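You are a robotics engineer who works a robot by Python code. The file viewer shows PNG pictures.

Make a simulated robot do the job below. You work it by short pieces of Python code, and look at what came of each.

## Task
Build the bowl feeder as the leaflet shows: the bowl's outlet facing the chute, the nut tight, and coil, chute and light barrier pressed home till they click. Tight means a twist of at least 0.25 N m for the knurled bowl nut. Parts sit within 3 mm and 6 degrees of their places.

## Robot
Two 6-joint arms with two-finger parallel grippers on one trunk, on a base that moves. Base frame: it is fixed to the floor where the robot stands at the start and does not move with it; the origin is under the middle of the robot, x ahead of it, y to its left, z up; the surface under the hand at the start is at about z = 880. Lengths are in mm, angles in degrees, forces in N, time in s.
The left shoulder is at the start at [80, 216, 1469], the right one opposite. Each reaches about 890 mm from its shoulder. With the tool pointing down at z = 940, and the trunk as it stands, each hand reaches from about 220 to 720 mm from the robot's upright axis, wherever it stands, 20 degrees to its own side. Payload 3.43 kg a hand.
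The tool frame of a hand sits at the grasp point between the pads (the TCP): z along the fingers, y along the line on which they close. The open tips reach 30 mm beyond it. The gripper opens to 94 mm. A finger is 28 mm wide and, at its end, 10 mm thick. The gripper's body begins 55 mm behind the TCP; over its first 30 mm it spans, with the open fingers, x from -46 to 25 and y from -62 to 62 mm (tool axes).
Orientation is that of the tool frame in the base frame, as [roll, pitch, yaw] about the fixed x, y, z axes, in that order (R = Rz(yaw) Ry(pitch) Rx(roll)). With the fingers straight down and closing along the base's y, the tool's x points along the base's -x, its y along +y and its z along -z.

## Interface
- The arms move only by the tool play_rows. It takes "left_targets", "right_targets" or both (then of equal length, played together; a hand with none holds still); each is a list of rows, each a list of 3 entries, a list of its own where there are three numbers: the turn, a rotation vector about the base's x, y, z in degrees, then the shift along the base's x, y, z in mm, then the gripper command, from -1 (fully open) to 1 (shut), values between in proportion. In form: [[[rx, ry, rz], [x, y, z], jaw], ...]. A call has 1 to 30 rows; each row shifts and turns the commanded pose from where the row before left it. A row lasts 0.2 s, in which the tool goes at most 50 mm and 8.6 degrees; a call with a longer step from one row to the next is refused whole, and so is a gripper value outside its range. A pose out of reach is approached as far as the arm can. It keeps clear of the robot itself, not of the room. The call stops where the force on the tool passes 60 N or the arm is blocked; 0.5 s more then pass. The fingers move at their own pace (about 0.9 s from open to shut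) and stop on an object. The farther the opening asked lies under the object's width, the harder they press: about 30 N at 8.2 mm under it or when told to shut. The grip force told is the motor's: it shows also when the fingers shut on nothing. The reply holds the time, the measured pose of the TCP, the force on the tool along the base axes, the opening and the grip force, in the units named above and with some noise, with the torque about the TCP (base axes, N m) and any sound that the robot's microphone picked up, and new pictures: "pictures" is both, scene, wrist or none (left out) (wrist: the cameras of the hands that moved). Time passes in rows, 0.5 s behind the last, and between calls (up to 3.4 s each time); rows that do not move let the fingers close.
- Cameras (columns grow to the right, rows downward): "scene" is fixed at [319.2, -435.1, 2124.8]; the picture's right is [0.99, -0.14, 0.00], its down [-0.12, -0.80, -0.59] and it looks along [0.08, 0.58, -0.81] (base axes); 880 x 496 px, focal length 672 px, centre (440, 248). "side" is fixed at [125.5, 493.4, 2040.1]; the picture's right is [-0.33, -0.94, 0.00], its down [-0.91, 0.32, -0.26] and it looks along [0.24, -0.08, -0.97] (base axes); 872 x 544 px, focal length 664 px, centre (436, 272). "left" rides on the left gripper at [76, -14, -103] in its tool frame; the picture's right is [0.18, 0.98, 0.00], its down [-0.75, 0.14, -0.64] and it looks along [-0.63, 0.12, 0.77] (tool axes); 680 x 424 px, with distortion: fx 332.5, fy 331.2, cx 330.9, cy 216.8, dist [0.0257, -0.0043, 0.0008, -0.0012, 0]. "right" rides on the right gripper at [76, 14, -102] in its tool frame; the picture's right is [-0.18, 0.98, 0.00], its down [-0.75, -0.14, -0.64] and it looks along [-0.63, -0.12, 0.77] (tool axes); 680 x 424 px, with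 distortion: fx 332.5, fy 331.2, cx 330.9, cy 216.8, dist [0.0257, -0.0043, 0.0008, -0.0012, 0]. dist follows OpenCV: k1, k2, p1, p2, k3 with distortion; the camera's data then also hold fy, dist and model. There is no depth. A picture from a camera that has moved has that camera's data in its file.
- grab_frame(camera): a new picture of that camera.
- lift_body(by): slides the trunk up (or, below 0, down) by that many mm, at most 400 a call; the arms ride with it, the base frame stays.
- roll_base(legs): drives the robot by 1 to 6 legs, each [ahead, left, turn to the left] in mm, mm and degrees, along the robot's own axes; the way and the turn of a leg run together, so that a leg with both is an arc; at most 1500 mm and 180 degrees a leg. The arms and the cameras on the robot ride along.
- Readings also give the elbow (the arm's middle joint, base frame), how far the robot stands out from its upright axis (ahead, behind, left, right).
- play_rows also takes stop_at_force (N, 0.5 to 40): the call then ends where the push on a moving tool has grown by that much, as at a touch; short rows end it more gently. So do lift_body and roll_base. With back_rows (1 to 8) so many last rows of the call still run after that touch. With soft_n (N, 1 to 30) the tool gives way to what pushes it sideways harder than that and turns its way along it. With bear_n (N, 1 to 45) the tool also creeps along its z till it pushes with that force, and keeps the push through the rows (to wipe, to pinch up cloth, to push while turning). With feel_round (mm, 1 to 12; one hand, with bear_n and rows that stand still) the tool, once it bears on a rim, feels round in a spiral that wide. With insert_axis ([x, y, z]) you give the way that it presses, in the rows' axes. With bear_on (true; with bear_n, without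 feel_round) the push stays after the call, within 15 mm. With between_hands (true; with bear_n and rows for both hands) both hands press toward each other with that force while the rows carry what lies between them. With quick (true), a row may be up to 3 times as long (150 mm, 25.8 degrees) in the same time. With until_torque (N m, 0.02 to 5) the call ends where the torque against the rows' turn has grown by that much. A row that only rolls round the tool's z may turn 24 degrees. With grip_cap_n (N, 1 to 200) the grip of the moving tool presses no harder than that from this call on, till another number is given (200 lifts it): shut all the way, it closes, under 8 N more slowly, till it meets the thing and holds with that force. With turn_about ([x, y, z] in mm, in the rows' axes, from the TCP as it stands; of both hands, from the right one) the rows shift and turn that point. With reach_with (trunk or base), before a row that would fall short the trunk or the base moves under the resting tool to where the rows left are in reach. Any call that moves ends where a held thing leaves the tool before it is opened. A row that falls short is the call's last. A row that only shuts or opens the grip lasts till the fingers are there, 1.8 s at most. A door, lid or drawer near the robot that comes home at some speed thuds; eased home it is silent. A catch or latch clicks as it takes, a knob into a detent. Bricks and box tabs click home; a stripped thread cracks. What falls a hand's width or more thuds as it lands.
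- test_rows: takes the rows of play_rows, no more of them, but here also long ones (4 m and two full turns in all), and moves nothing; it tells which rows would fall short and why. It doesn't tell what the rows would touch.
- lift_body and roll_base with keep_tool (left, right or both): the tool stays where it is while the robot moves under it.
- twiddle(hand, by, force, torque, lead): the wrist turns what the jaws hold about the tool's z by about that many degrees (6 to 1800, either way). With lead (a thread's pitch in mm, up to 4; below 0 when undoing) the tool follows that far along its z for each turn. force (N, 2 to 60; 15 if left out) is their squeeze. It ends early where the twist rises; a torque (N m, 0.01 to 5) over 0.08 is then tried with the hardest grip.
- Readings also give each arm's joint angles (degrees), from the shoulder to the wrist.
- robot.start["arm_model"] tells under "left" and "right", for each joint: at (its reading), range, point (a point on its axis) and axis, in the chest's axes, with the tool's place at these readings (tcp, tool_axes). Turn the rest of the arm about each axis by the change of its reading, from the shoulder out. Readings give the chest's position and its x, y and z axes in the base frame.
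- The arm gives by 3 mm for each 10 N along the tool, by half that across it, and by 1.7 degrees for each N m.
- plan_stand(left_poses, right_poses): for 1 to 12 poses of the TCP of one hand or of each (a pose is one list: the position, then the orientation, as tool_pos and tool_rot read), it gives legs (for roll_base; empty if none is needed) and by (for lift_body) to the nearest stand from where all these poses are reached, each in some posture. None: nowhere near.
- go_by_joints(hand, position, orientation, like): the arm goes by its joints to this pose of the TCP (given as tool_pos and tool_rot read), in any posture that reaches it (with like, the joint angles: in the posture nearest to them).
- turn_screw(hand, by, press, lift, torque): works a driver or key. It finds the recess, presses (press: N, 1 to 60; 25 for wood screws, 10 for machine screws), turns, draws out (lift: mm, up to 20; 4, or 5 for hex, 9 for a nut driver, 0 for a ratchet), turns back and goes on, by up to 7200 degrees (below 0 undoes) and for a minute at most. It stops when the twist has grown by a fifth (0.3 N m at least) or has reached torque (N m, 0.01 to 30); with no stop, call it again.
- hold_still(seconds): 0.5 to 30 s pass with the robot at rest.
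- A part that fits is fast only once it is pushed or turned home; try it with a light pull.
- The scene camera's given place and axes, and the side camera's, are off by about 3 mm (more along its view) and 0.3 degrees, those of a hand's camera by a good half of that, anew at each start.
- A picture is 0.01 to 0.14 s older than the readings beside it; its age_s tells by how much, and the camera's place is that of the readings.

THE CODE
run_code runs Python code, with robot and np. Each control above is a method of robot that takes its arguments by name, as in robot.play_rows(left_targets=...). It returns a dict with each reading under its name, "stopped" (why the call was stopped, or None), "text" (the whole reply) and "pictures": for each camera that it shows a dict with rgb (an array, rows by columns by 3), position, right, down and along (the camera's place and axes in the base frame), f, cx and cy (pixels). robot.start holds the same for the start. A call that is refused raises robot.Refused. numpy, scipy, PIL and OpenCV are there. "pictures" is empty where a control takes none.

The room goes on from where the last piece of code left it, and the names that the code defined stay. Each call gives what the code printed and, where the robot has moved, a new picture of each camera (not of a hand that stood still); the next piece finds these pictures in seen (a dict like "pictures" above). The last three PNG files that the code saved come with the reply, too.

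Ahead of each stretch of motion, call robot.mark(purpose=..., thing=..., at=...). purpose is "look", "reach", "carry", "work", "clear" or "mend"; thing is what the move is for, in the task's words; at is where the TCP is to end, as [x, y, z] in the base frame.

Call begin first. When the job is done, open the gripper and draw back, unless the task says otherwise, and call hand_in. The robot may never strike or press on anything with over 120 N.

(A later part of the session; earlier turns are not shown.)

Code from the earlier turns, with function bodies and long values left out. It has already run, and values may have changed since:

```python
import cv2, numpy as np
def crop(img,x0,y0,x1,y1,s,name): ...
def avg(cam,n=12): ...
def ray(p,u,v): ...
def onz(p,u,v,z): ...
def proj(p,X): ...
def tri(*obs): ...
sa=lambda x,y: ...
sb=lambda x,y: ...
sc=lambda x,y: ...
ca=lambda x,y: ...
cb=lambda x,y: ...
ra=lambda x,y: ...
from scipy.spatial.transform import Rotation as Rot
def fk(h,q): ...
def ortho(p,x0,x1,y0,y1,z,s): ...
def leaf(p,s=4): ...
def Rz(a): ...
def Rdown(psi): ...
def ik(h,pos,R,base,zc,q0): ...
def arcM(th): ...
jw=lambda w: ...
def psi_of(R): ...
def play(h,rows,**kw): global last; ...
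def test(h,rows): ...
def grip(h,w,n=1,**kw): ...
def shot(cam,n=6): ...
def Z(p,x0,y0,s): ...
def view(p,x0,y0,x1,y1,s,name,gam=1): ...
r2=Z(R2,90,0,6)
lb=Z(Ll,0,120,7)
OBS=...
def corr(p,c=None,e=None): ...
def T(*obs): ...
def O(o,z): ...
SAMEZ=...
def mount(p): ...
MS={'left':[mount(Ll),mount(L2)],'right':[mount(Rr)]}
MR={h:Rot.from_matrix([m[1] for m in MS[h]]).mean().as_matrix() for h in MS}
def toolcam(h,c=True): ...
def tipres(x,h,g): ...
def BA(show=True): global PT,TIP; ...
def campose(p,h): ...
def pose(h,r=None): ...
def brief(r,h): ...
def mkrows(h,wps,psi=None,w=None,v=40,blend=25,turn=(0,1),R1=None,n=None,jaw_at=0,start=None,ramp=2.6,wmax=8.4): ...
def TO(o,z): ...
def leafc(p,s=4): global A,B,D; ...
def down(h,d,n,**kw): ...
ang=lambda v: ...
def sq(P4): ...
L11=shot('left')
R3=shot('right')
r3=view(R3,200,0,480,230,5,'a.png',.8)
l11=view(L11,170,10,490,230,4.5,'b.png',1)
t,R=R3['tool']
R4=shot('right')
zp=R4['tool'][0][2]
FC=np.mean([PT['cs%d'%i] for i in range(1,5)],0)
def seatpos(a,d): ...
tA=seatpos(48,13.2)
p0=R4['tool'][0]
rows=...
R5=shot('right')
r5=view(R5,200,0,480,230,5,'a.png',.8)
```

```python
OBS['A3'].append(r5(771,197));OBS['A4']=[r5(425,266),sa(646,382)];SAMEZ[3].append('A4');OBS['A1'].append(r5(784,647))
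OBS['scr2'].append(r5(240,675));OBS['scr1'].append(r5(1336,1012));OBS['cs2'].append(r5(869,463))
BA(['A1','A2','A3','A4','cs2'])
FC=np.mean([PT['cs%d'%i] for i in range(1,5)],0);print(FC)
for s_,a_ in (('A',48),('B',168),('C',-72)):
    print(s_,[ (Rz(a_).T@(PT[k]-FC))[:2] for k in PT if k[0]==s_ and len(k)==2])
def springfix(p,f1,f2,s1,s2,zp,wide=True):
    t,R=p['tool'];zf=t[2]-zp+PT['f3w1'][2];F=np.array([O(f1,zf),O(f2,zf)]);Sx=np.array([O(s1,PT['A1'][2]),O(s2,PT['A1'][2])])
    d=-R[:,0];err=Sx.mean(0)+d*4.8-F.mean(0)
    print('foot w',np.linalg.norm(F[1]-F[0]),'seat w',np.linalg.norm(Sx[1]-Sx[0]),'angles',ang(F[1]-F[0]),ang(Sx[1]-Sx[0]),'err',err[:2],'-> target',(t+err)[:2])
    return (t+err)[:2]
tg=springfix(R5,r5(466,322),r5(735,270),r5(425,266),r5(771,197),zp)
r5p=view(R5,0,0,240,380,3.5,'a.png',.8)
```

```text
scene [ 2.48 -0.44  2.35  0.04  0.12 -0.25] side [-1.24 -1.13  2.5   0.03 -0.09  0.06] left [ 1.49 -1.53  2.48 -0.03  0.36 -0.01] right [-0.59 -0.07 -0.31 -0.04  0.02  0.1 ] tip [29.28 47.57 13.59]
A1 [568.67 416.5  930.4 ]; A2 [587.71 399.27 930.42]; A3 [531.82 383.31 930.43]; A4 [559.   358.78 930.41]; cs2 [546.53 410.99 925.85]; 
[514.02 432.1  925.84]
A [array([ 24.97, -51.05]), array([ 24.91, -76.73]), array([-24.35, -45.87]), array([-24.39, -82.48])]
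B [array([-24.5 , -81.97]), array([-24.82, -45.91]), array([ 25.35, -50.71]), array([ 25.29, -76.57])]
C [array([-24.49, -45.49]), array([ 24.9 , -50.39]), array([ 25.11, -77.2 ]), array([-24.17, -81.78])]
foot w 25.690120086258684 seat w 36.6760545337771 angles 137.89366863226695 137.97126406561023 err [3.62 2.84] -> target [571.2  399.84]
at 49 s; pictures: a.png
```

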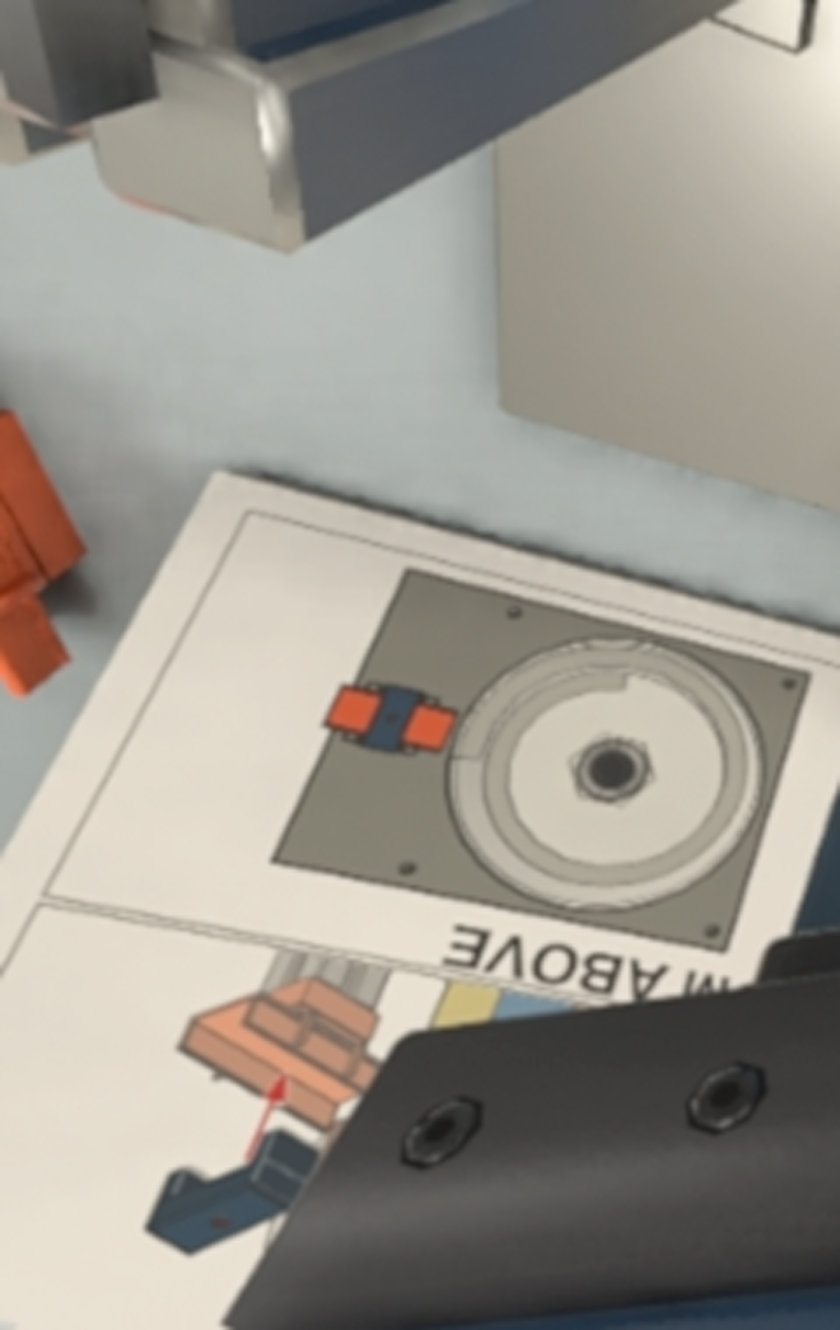

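```python
r=play('right',mkrows('right',[[*tg,zp+54],[*tg,zp+37.5]],psi=48.2,v=4.5,blend=3,ramp=1.5),stop_at_force=7)
R6=shot('right');r6=view(R6,200,0,480,230,3.5,'a.png',.8);print(zp+40)
```

```text
right t 51.7 pos [571.47 401.28 998.85] (read [571.1, 400.5, 998.9] ) psi 48.2 tilt [ 0.01 -0.81] F [0.8, -3.0, 0.2] T [-0.2, 0.0, -0.03] w 26.1 g 29.9 chest 1507.6 q [7, 5, 0, 102, -1, -107, -38]
   STOP: stopped in row 7 (right hand): the force on the tool changed by as much as was asked; the commanded pose now lies on the row's line, as far along as the tool got {'stopped in row 7 (right hand)': "the force on the tool changed by as much as was asked; the commanded pose now lies on the row's line, as far along as the tool got"}
999.4802603577015
at 52 s; pictures: scene, right, side, a.png
```

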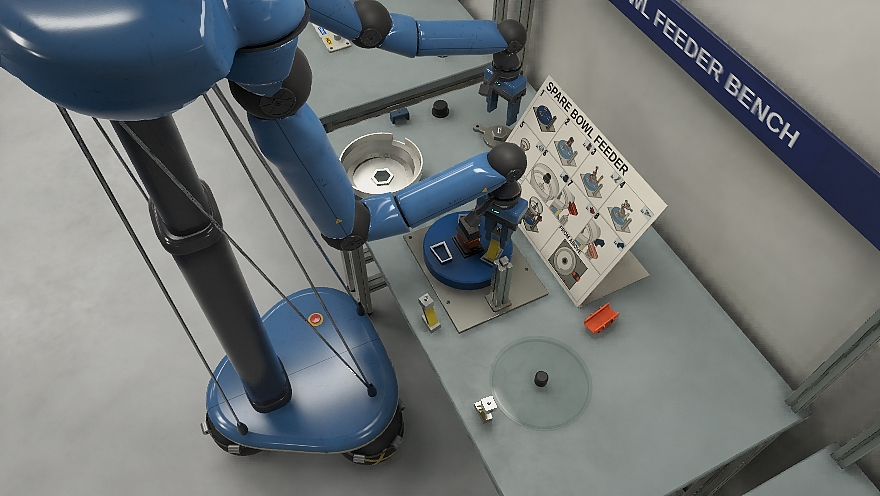

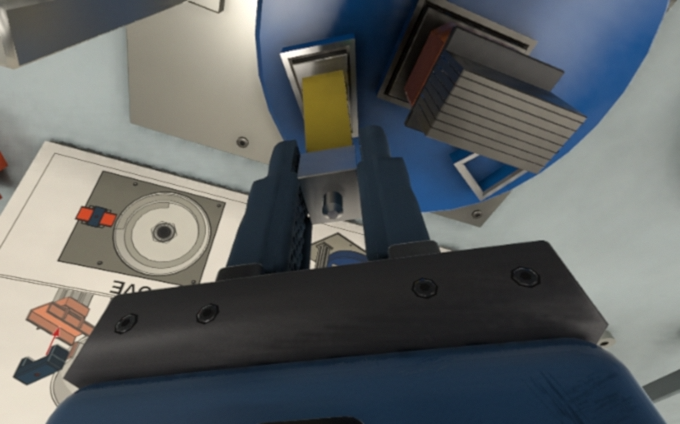

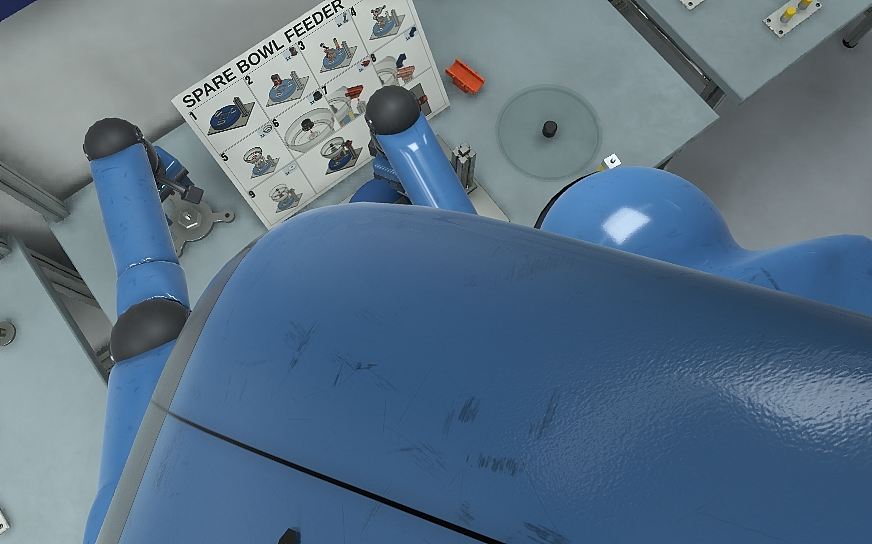

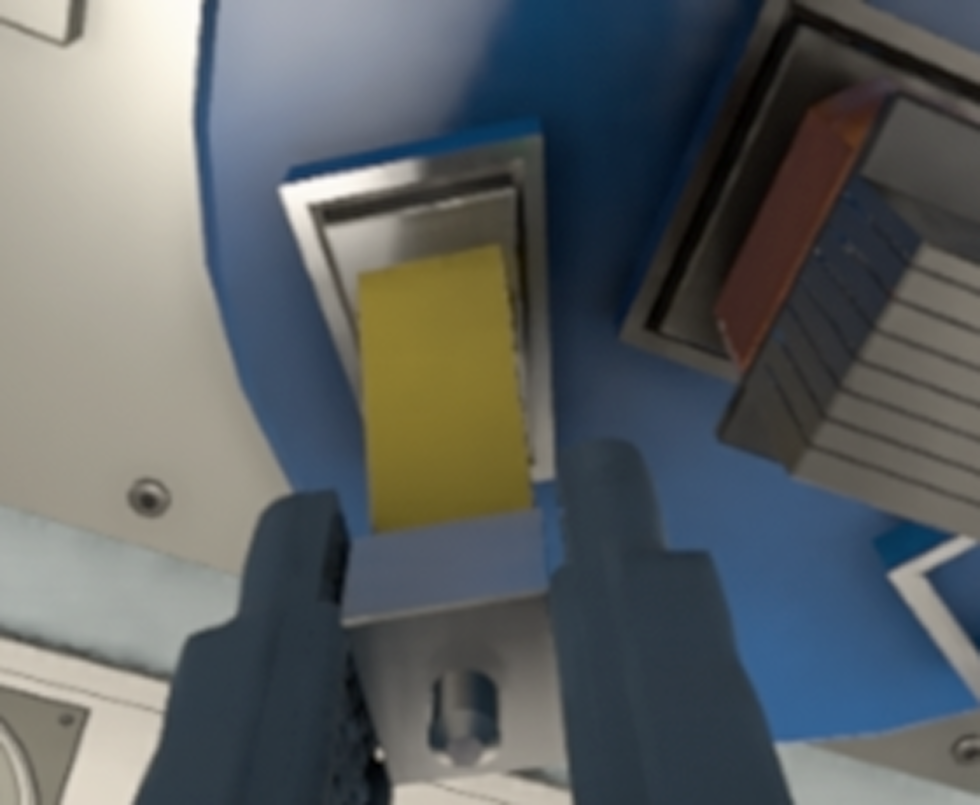

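```python
h1,a1,_=sq([PT[k] for k in ['spr1a','spr1b','spr1c','spr1d']]);print(h1,a1)
p0=pose('right')[0]
def toS1(): 
    p0=pose('right')[0]
    return mkrows('right',[[p0[0],p0[1],1038],[h1[0],h1[1],1030],[h1[0],h1[1],968]],psi=a1+90,w=46,jaw_at=.3,v=30,blend=16,turn=(.22,.85))
rows=toS1();tr=robot.test_rows(right_targets=rows);print(tr['text'])
if 'every row' in tr['text']:
    robot.mark(purpose='clear',thing='leaf spring',at=[p0[0],p0[1],1038])
    r=grip('right',36)
    robot.mark(purpose='reach',thing='leaf spring',at=[h1[0],h1[1],968])
    r=play('right',toS1())
    R7=shot('right');r7=view(R7,200,0,480,230,5,'a.png',.8)
```

```text
[401.26 279.44 957.91] 26.957558144850992
right hand would fall short: row 12, 13, 14, 15, 16 (row 12: the arm would meet the robot's body; short by 11.0 mm and 4.0 degrees; no clear posture reaches the last pose from here; it does with the base 0.0 mm ahead and 100.0 to the left; it does with the tool turned by [-14.0, 5.0, 0.0] degrees about the base axes; with reach_with the robot looks for a place from which the rows are in reach)
at 52 s; pictures: scene, side
```

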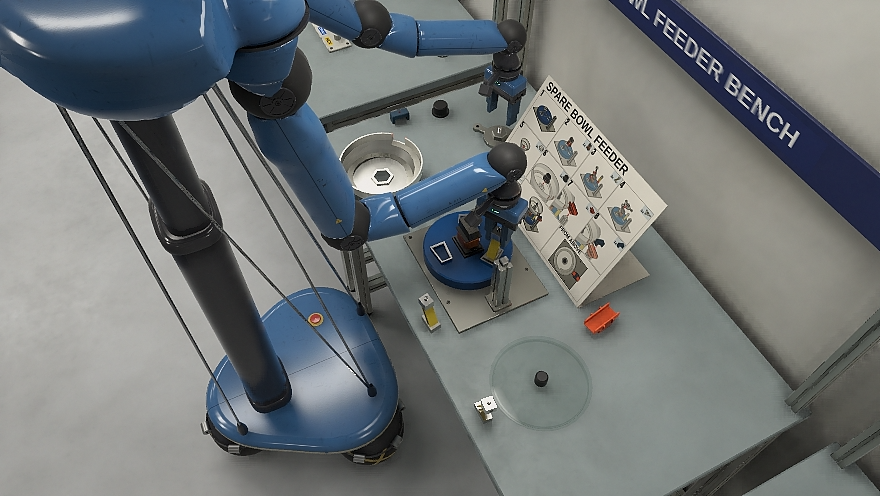

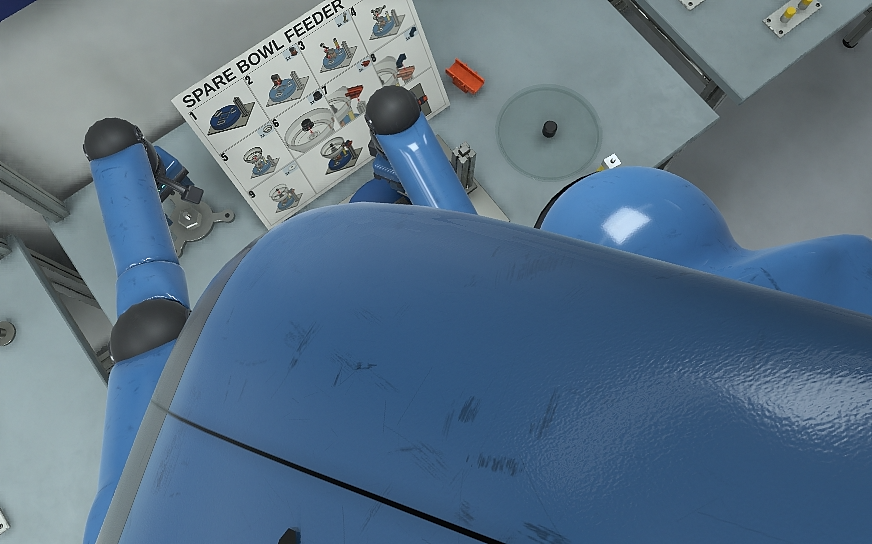

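```python
def Rtilt(psi,th): return Rdown(psi)@Rot.from_euler('y',th,degrees=True).as_matrix()
st=pose('right');p0=st[0]
for th in (10,15,20,25,30):
    R1=Rtilt(117,th);tip=np.array([h1[0],h1[1],949.]);tcp=tip-R1[:,2]*19
    rows=mkrows('right',[[p0[0],p0[1],1038],tcp+[0,0,62],tcp],R1=R1,v=30,blend=16,turn=(.22,.7),start=st)
    print(th,R1[:,2],len(rows),robot.test_rows(right_targets=rows)['text'][:260])
```

```text
10 [ 0.08 -0.15 -0.98] 20 right hand would fall short: row 16, 17, 18, 19, 20 (row 16: the arm would meet the robot's body; short by 14.0 mm and 0.0 degrees; no clear posture reaches the last pose from here; it does with the base -71.0 mm ahead and 71.0 to the left; it does with the to
15 [ 0.12 -0.23 -0.97] 20 every row is in reach
20 [ 0.16 -0.3  -0.94] 21 every row is in reach
25 [ 0.19 -0.38 -0.91] 21 every row is in reach
30 [ 0.23 -0.45 -0.87] 21 every row is in reach
at 52 s; pictures: scene, side
```

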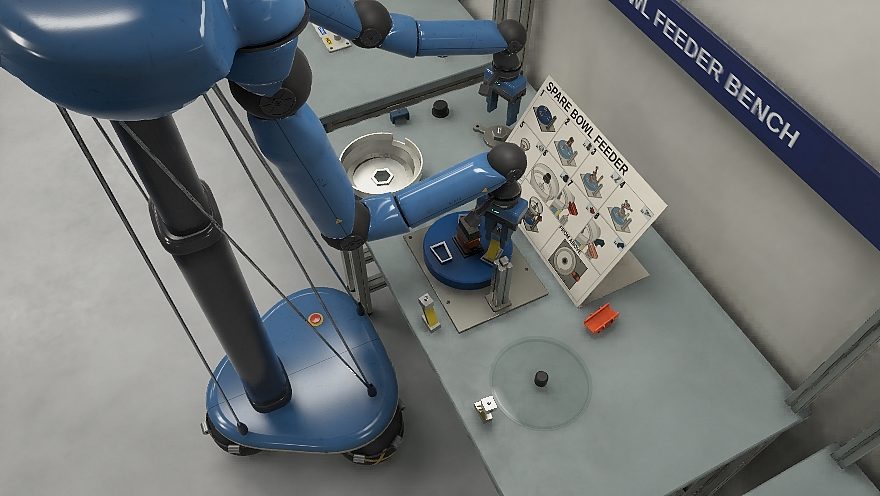

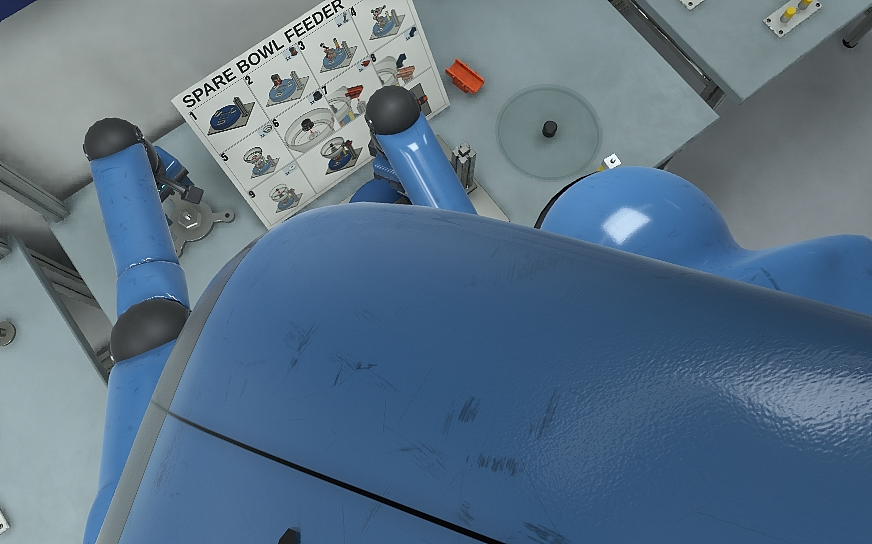

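```python
robot.mark(purpose='clear',thing='leaf spring',at=[p0[0],p0[1],1038])
r=grip('right',36)
R1=Rtilt(117,18);tcp=np.array([h1[0],h1[1],949.])-R1[:,2]*21
robot.mark(purpose='reach',thing='leaf spring',at=tcp.tolist())
p0=pose('right')[0]
r=play('right',mkrows('right',[[p0[0],p0[1],1038],tcp+[0,0,62],tcp+[0,0,12]],R1=R1,w=46,jaw_at=.3,v=30,blend=16,turn=(.22,.75)))
R7=shot('right');r7=view(R7,200,0,480,230,5,'a.png',.8)
```

```text
right t 52.6 pos [571.38 402.02 998.97] (read [571.9, 403.4, 998.9] ) psi 48.1 tilt [-0.04 -0.23] F [-0.29, -1.35, 0.65] T [-0.01, 0.02, 0.02] w 35.8 g 0.0 chest 1507.2 q [7, 5, 0, 102, 0, -107, -38]
right t 56.6 pos [398.   285.06 982.12] (read [399.8, 286.7, 981.5] ) psi 116.9 tilt [  7.84 -15.96] F [-0.4, -0.1, -0.7] T [-0.01, 0.01, 0.02] w 45.7 g 0.0 chest 1507.2 q [14, -30, 0, 127, -17, -90, -115]
at 57 s; pictures: scene, right, side, a.png
```

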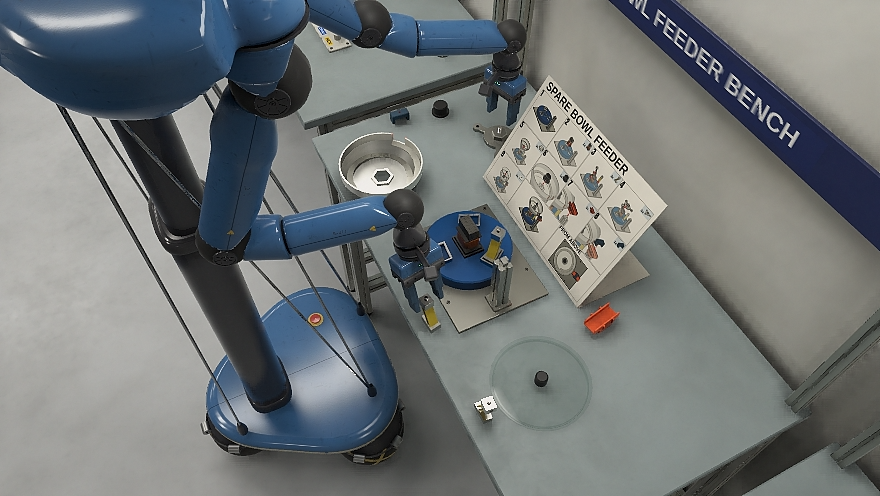

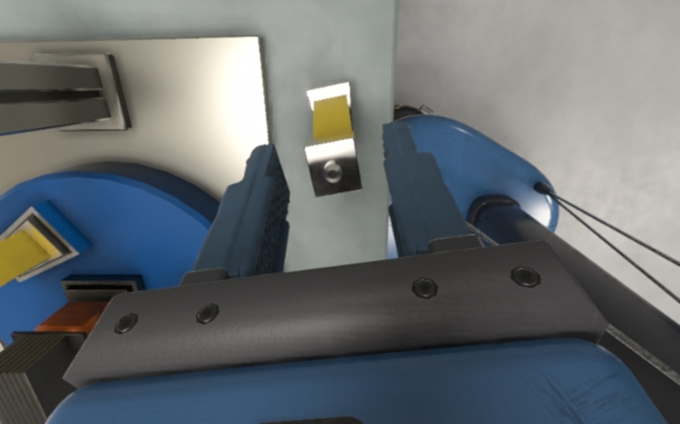

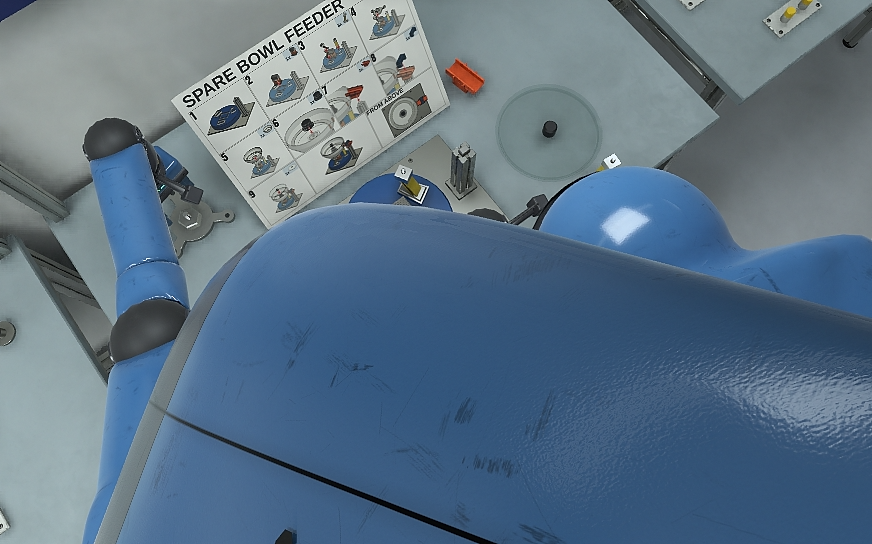

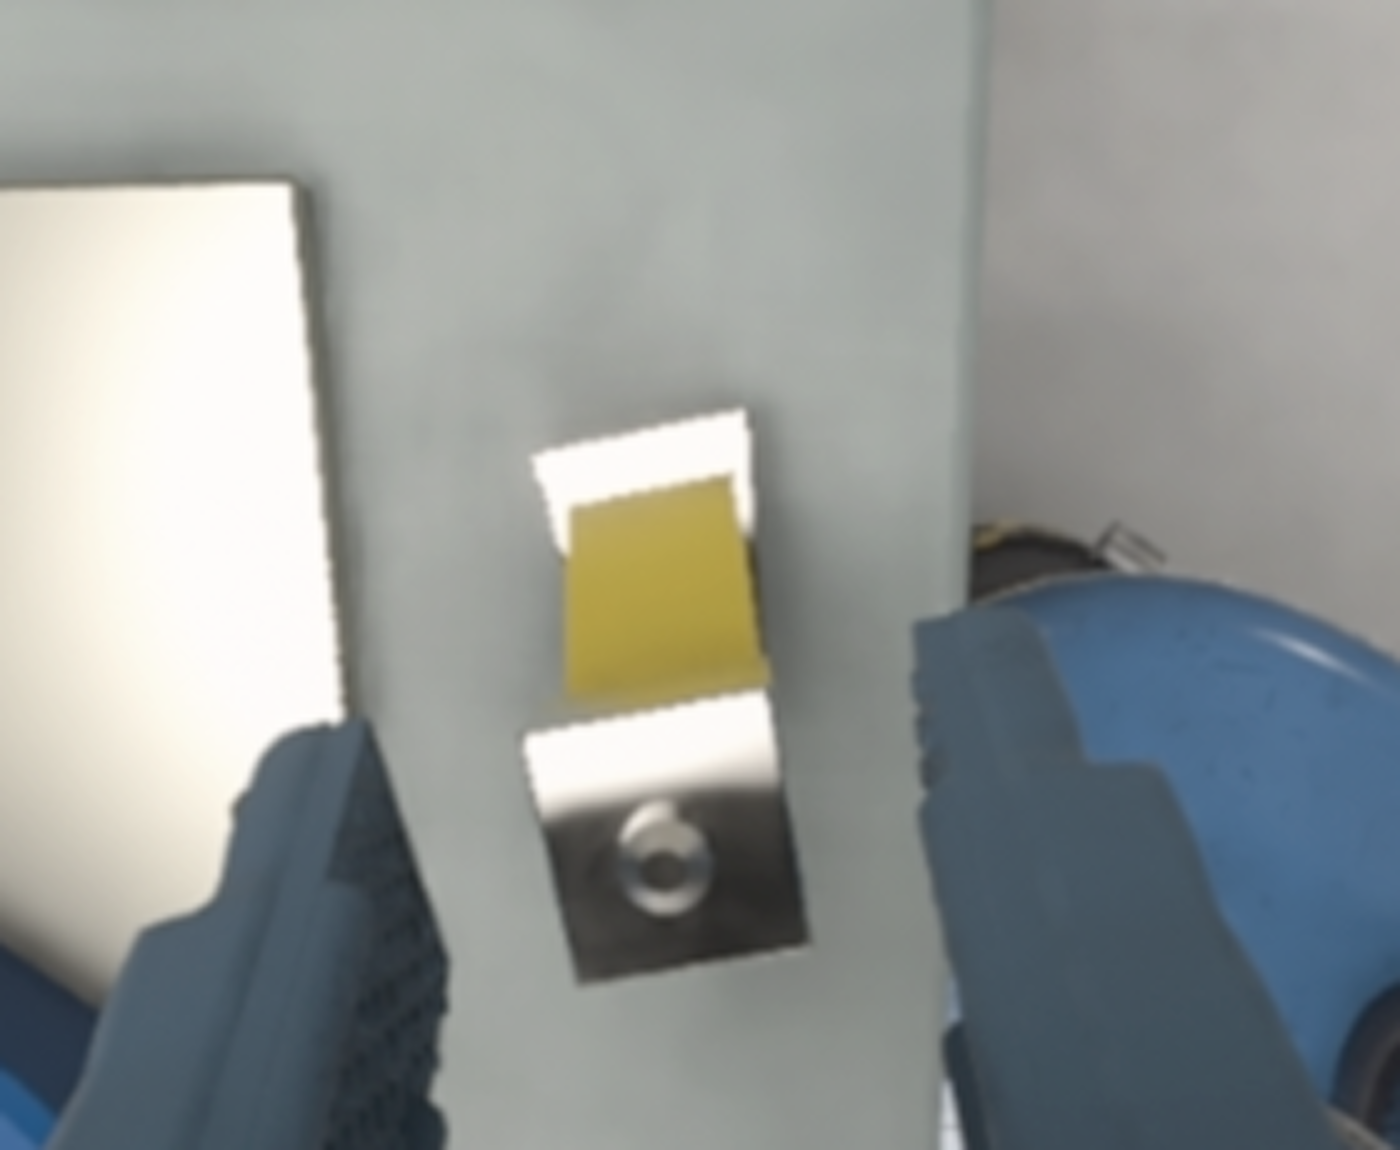

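```python
OBS['spr1a'].append(r7(522,737));OBS['spr1d'].append(r7(765,688));OBS['spr1c'].append(r7(810,943));OBS['spr1b'].append(r7(578,986))
OBS['f1w2'].append(r7(531,456));OBS['f1w1']=[lb(100,310),r7(745,408)];OBS['plate3']=[r7(295,181),sa(1050,553)];SAMEZ[1].append('plate3')
BA(False)
h1,a1,_=sq([PT[k] for k in ['spr1a','spr1b','spr1c','spr1d']]);print(h1,a1)
assert np.linalg.norm(h1[:2]-[401.3,279.4])<2.5
R1=Rtilt(a1+90,18);tcp=np.array([h1[0],h1[1],949.])-R1[:,2]*21
r=play('right',mkrows('right',[tcp],R1=R1,v=7,ramp=1.5))
r=grip('right',0)
p0,R0=pose('right');zp=p0[2]
off=Rz(a1+90).T@(p0-h1);print('tcp from head',off)
tB=seatpos(168,14+off[0]);print(tB)
robot.mark(purpose='carry',thing='leaf spring',at=[*tB,zp+40])
RB=Rz(168-psi_of(R0))@R0
rows=mkrows('right',[[p0[0],p0[1],1005],[415,345,1036],[440,480,1038],[*tB,1036],[*tB,zp+59]],R1=RB,v=24,blend=30,turn=(.3,.9),ramp=4)
tr=robot.test_rows(right_targets=rows);print(len(rows),tr['text'])
if 'every row' in tr['text']:
    r=play('right',rows)
    R8=shot('right');r8=view(R8,200,0,480,230,5,'a.png',.8)
```

```text
scene [ 2.36 -0.25  2.07  0.05  0.13 -0.26] side [-1.29 -1.3   1.94  0.02 -0.08  0.07] left [ 1.5  -1.39  2.31 -0.01  0.35 -0.01] right [-0.58  0.   -0.42 -0.06 -0.01  0.11] tip [29.1  47.57 13.59]
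[401.17 279.32 957.96] 27.753266442917884
right t 57.4 pos [398.91 285.77 967.22] (read [400.0, 285.8, 967.2] ) psi 117.8 tilt [  8.03 -15.84] F [0.5, 0.2, 0.5] T [0.0, 0.0, 0.0] w 45.7 g 0.1 chest 1507.2 q [14, -29, 0, 124, -16, -87, -115]
right t 58.4 pos [398.47 286.17 967.58] (read [399.6, 286.0, 967.7] ) psi 117.7 tilt [  8.12 -15.76] F [0.0, 0.0, 0.48] T [-0.01, -0.03, -0.02] w 21.5 g 30.1 chest 1507.2 q [14, -30, 0, 124, -16, -87, -115]
tcp from head [ 7.32 -0.8   9.61]
[506.2  499.29]
17 every row is in reach
right t 62.2 pos [ 506.24  497.22 1026.55] (read [506.7, 496.8, 1026.6] ) psi 168.0 tilt [17.28 -3.68] F [0.9, 0.0, -1.4] T [0.04, 0.01, 0.01] w 21.5 g 30.6 chest 1507.2 q [-18, -7, 0, 118, -13, -99, -136]
at 62 s; pictures: scene, right, side, a.png
```

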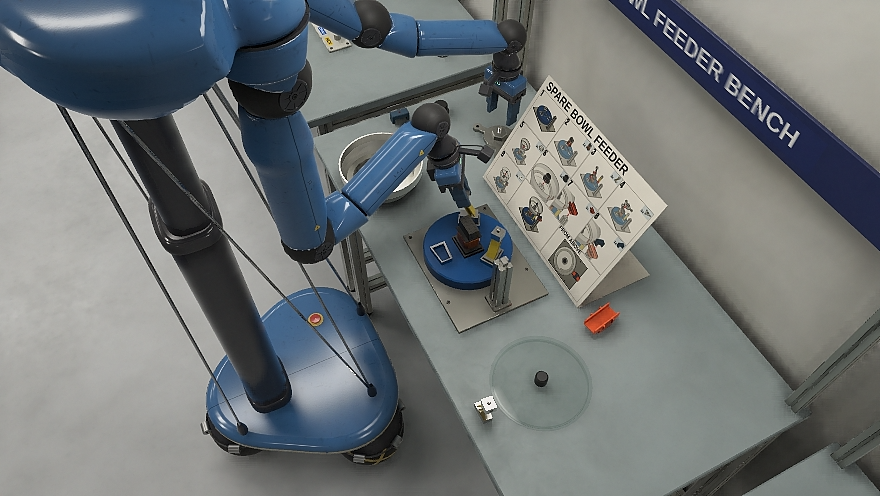

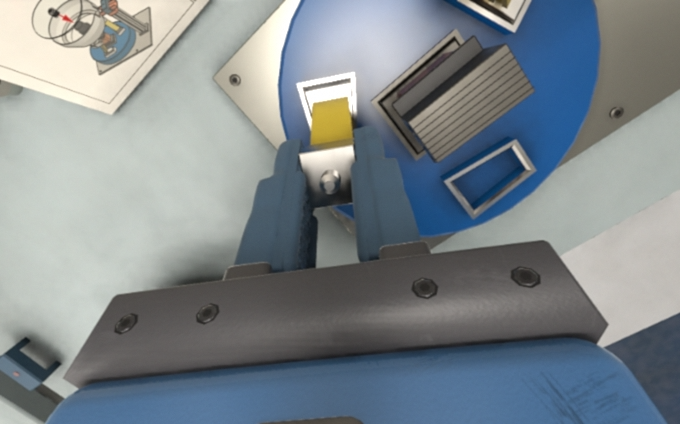

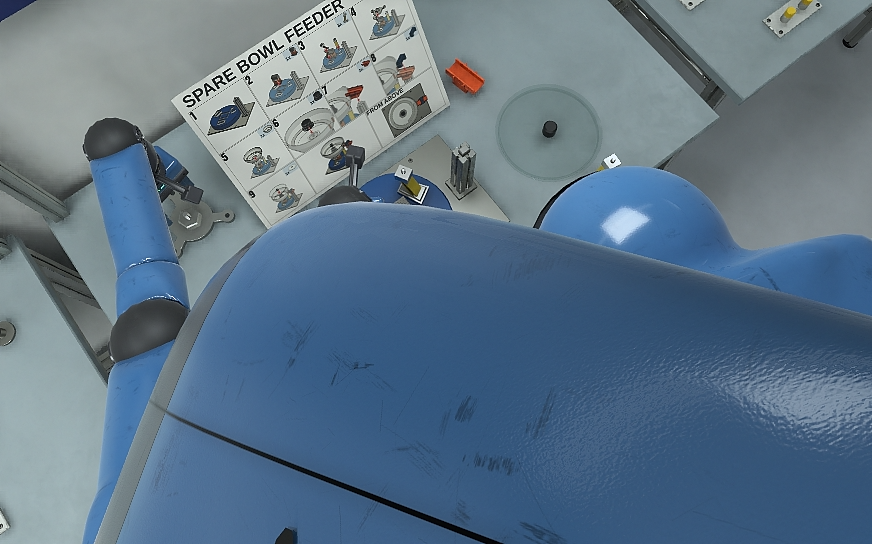

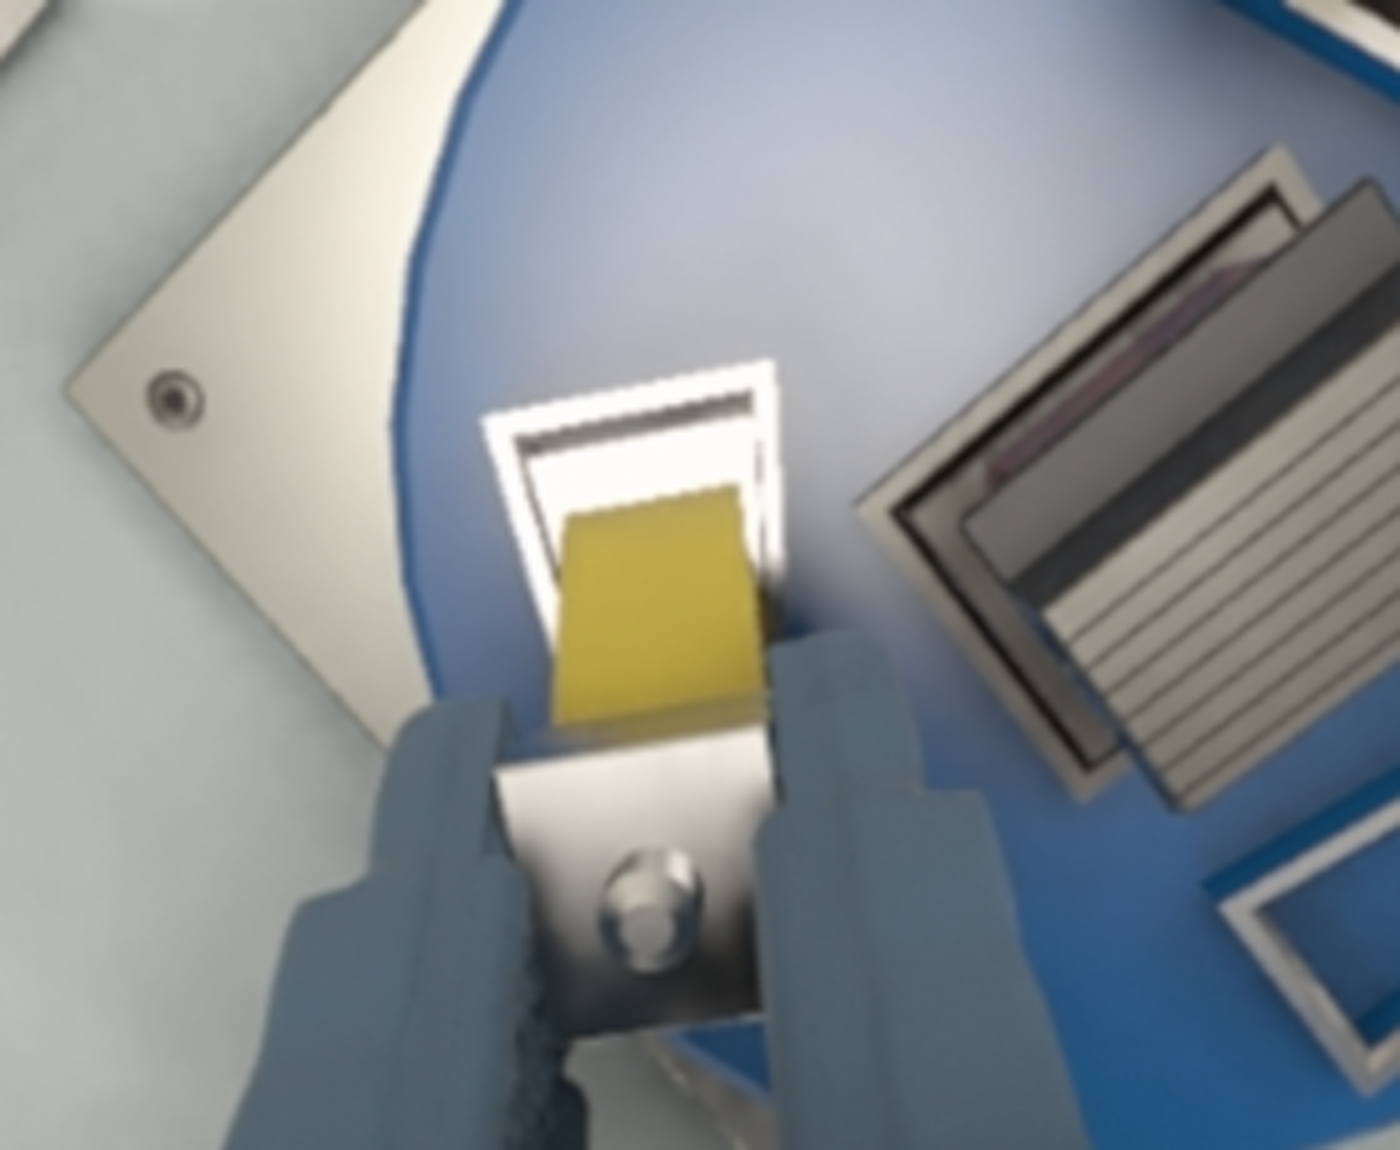

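```python
OBS['B1'].append(r8(481,417));OBS['B2'].append(r8(776,358));OBS['scr1'].append(r8(175,399));OBS['cs1'].append(r8(853,507));OBS['cs2'].append(r8(1280,141));OBS['cs4'].append(r8(1084,806));OBS['C1'].append(r8(1217,906));OBS['plate1'].append(r8(64,390));OBS['C4'].append(r8(1367,1099))
BA(['B1','B2','C1','C4'])
FC=np.mean([PT['cs%d'%i] for i in range(1,5)],0);print(FC)
def springfix(p,f1,f2,s1,s2,zp):
    t,R=p['tool'];zf=t[2]-zp+PT['f3w1'][2];F=np.array([O(f1,zf),O(f2,zf)]);Sx=np.array([O(s1,PT['A1'][2]),O(s2,PT['A1'][2])])
    d=Rz(psi_of(R))[:,0];err=Sx.mean(0)+d*4.8-F.mean(0)
    print('foot w',np.linalg.norm(F[1]-F[0]),'seat w',np.linalg.norm(Sx[1]-Sx[0]),'angles',ang(F[1]-F[0]),ang(Sx[1]-Sx[0]),'err',err[:2],'-> target',(t+err)[:2])
    return (t+err)[:2]
tg=springfix(R8,r8(527,456),r8(755,412),r8(481,417),r8(776,358),zp)
assert np.linalg.norm(tg-tB)<3
r=play('right',mkrows('right',[[*tg,zp+55],[*tg,zp+38]],v=4.5,blend=3,ramp=1.8),stop_at_force=6)
R9=shot('right');r9=view(R9,200,0,480,230,3,'a.png',1);print(zp+40)
```

```text
scene [ 2.45 -0.41  1.98  0.04  0.13 -0.26] side [-1.33 -1.3   1.86  0.02 -0.08  0.06] left [ 1.48 -1.41  2.24 -0.02  0.35 -0.02] right [-0.49  0.05 -0.44 -0.05 -0.05  0.1 ] tip [29.1  47.59 13.6 ]
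B1 [554.96 507.19 930.63]; B2 [547.71 471.83 930.64]; C1 [463.11 441.3  930.61]; C4 [428.73 429.74 930.6 ]; 
[514.05 432.   925.95]
foot w 25.294766086480024 seat w 36.20299782928167 angles -101.95760193400237 -101.77963172627348 err [0.92 1.99] -> target [507.15 499.21]
right t 63.9 pos [ 507.26  499.63 1007.23] (read [505.5, 501.2, 1007.7] ) psi 167.9 tilt [17.43 -3.73] F [0.2, 0.2, 2.3] T [-0.03, 0.03, -0.01] w 21.5 g 29.6 chest 1506.4 q [-18, -7, 0, 114, -13, -95, -135]
1007.5769121245573
at 64 s; pictures: scene, right, side, a.png
```

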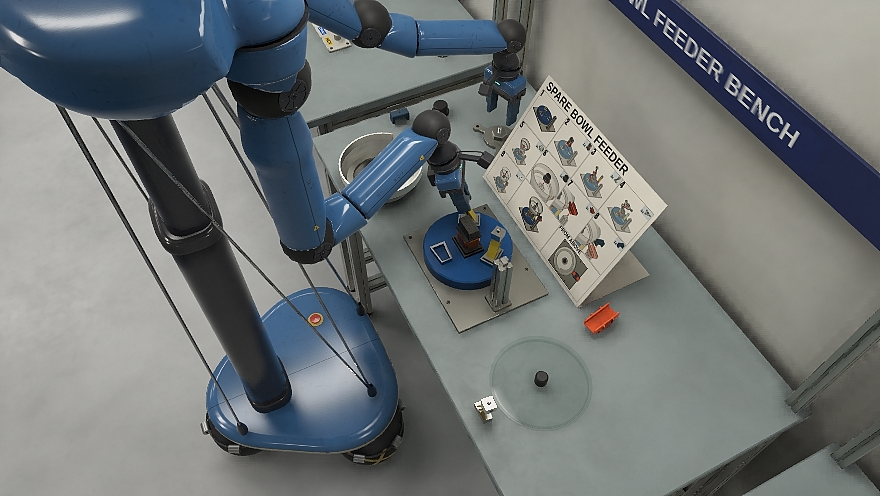

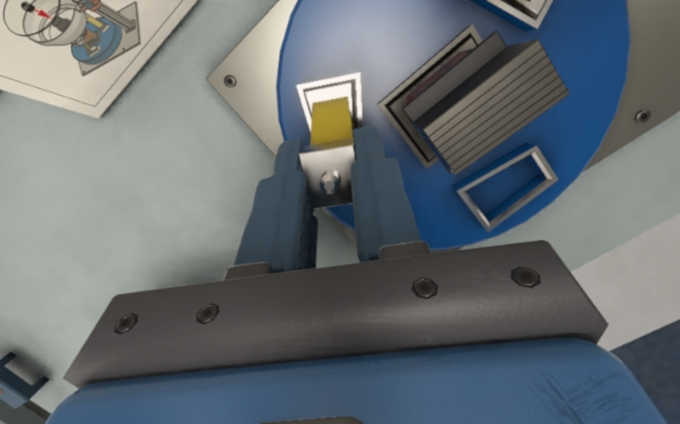

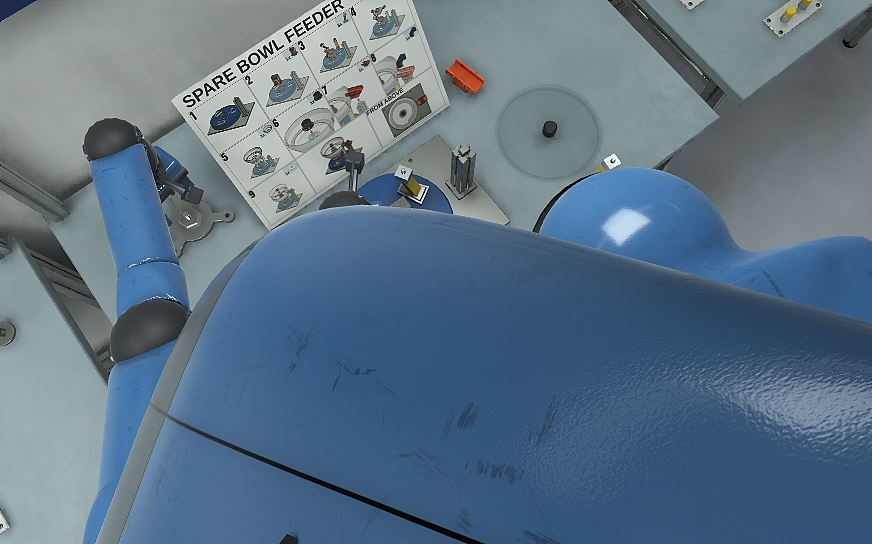

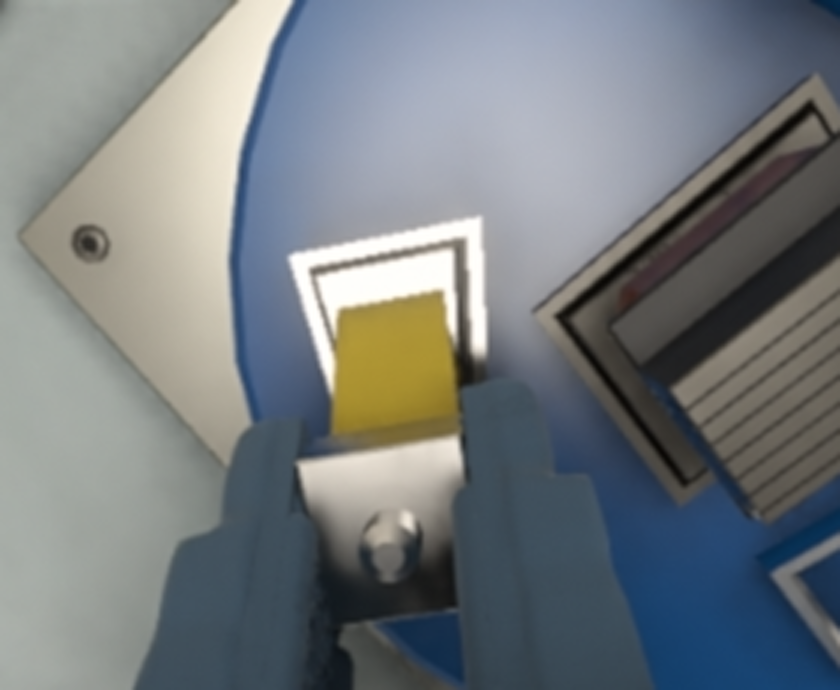

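```python
h2,a2,_=sq([PT[k] for k in ['s2a','s2b','s2c','s2d']]);print(h2,a2)
p0,R0=pose('right')
def toS2(): return mkrows('right',[p0-R0[:,2]*52,[455,300,1040],[h2[0],h2[1],1025],[h2[0],h2[1],980]],psi=a2+90,w=46,jaw_at=.3,v=42,blend=20,turn=(.12,.88))
tr=robot.test_rows(right_targets=toS2());print(tr['text'])
if 'every row' in tr['text']:
    robot.mark(purpose='clear',thing='leaf spring',at=(p0-R0[:,2]*52).tolist())
    r=grip('right',33)
    robot.mark(purpose='reach',thing='leaf spring',at=[h2[0],h2[1],968])
    r=play('right',toS2())
    R10=shot('right');r10=view(R10,200,0,480,230,5,'a.png',.8)
```

```text
[486.78  42.38 958.04] 11.65755946586318
every row is in reach
right t 65.7 pos [ 508.51  499.18 1008.51] (read [507.0, 498.2, 1007.5] ) psi 168.0 tilt [17.2  -3.66] F [-0.22, 0.07, -0.51] T [0.0, -0.01, 0.01] w 33.6 g 0.0 chest 1507.8 q [-18, -7, 0, 114, -13, -95, -135]
right t 69.3 pos [486.07  43.51 977.17] (read [485.6, 44.9, 978.2] ) psi 101.9 tilt [ 0.16 -0.17] F [0.3, -0.5, 0.0] T [0.01, -0.01, 0.01] w 46.4 g 0.2 chest 1507.8 q [62, 8, 0, 94, 0, -102, -147]
at 69 s; pictures: scene, right, side, a.png
```

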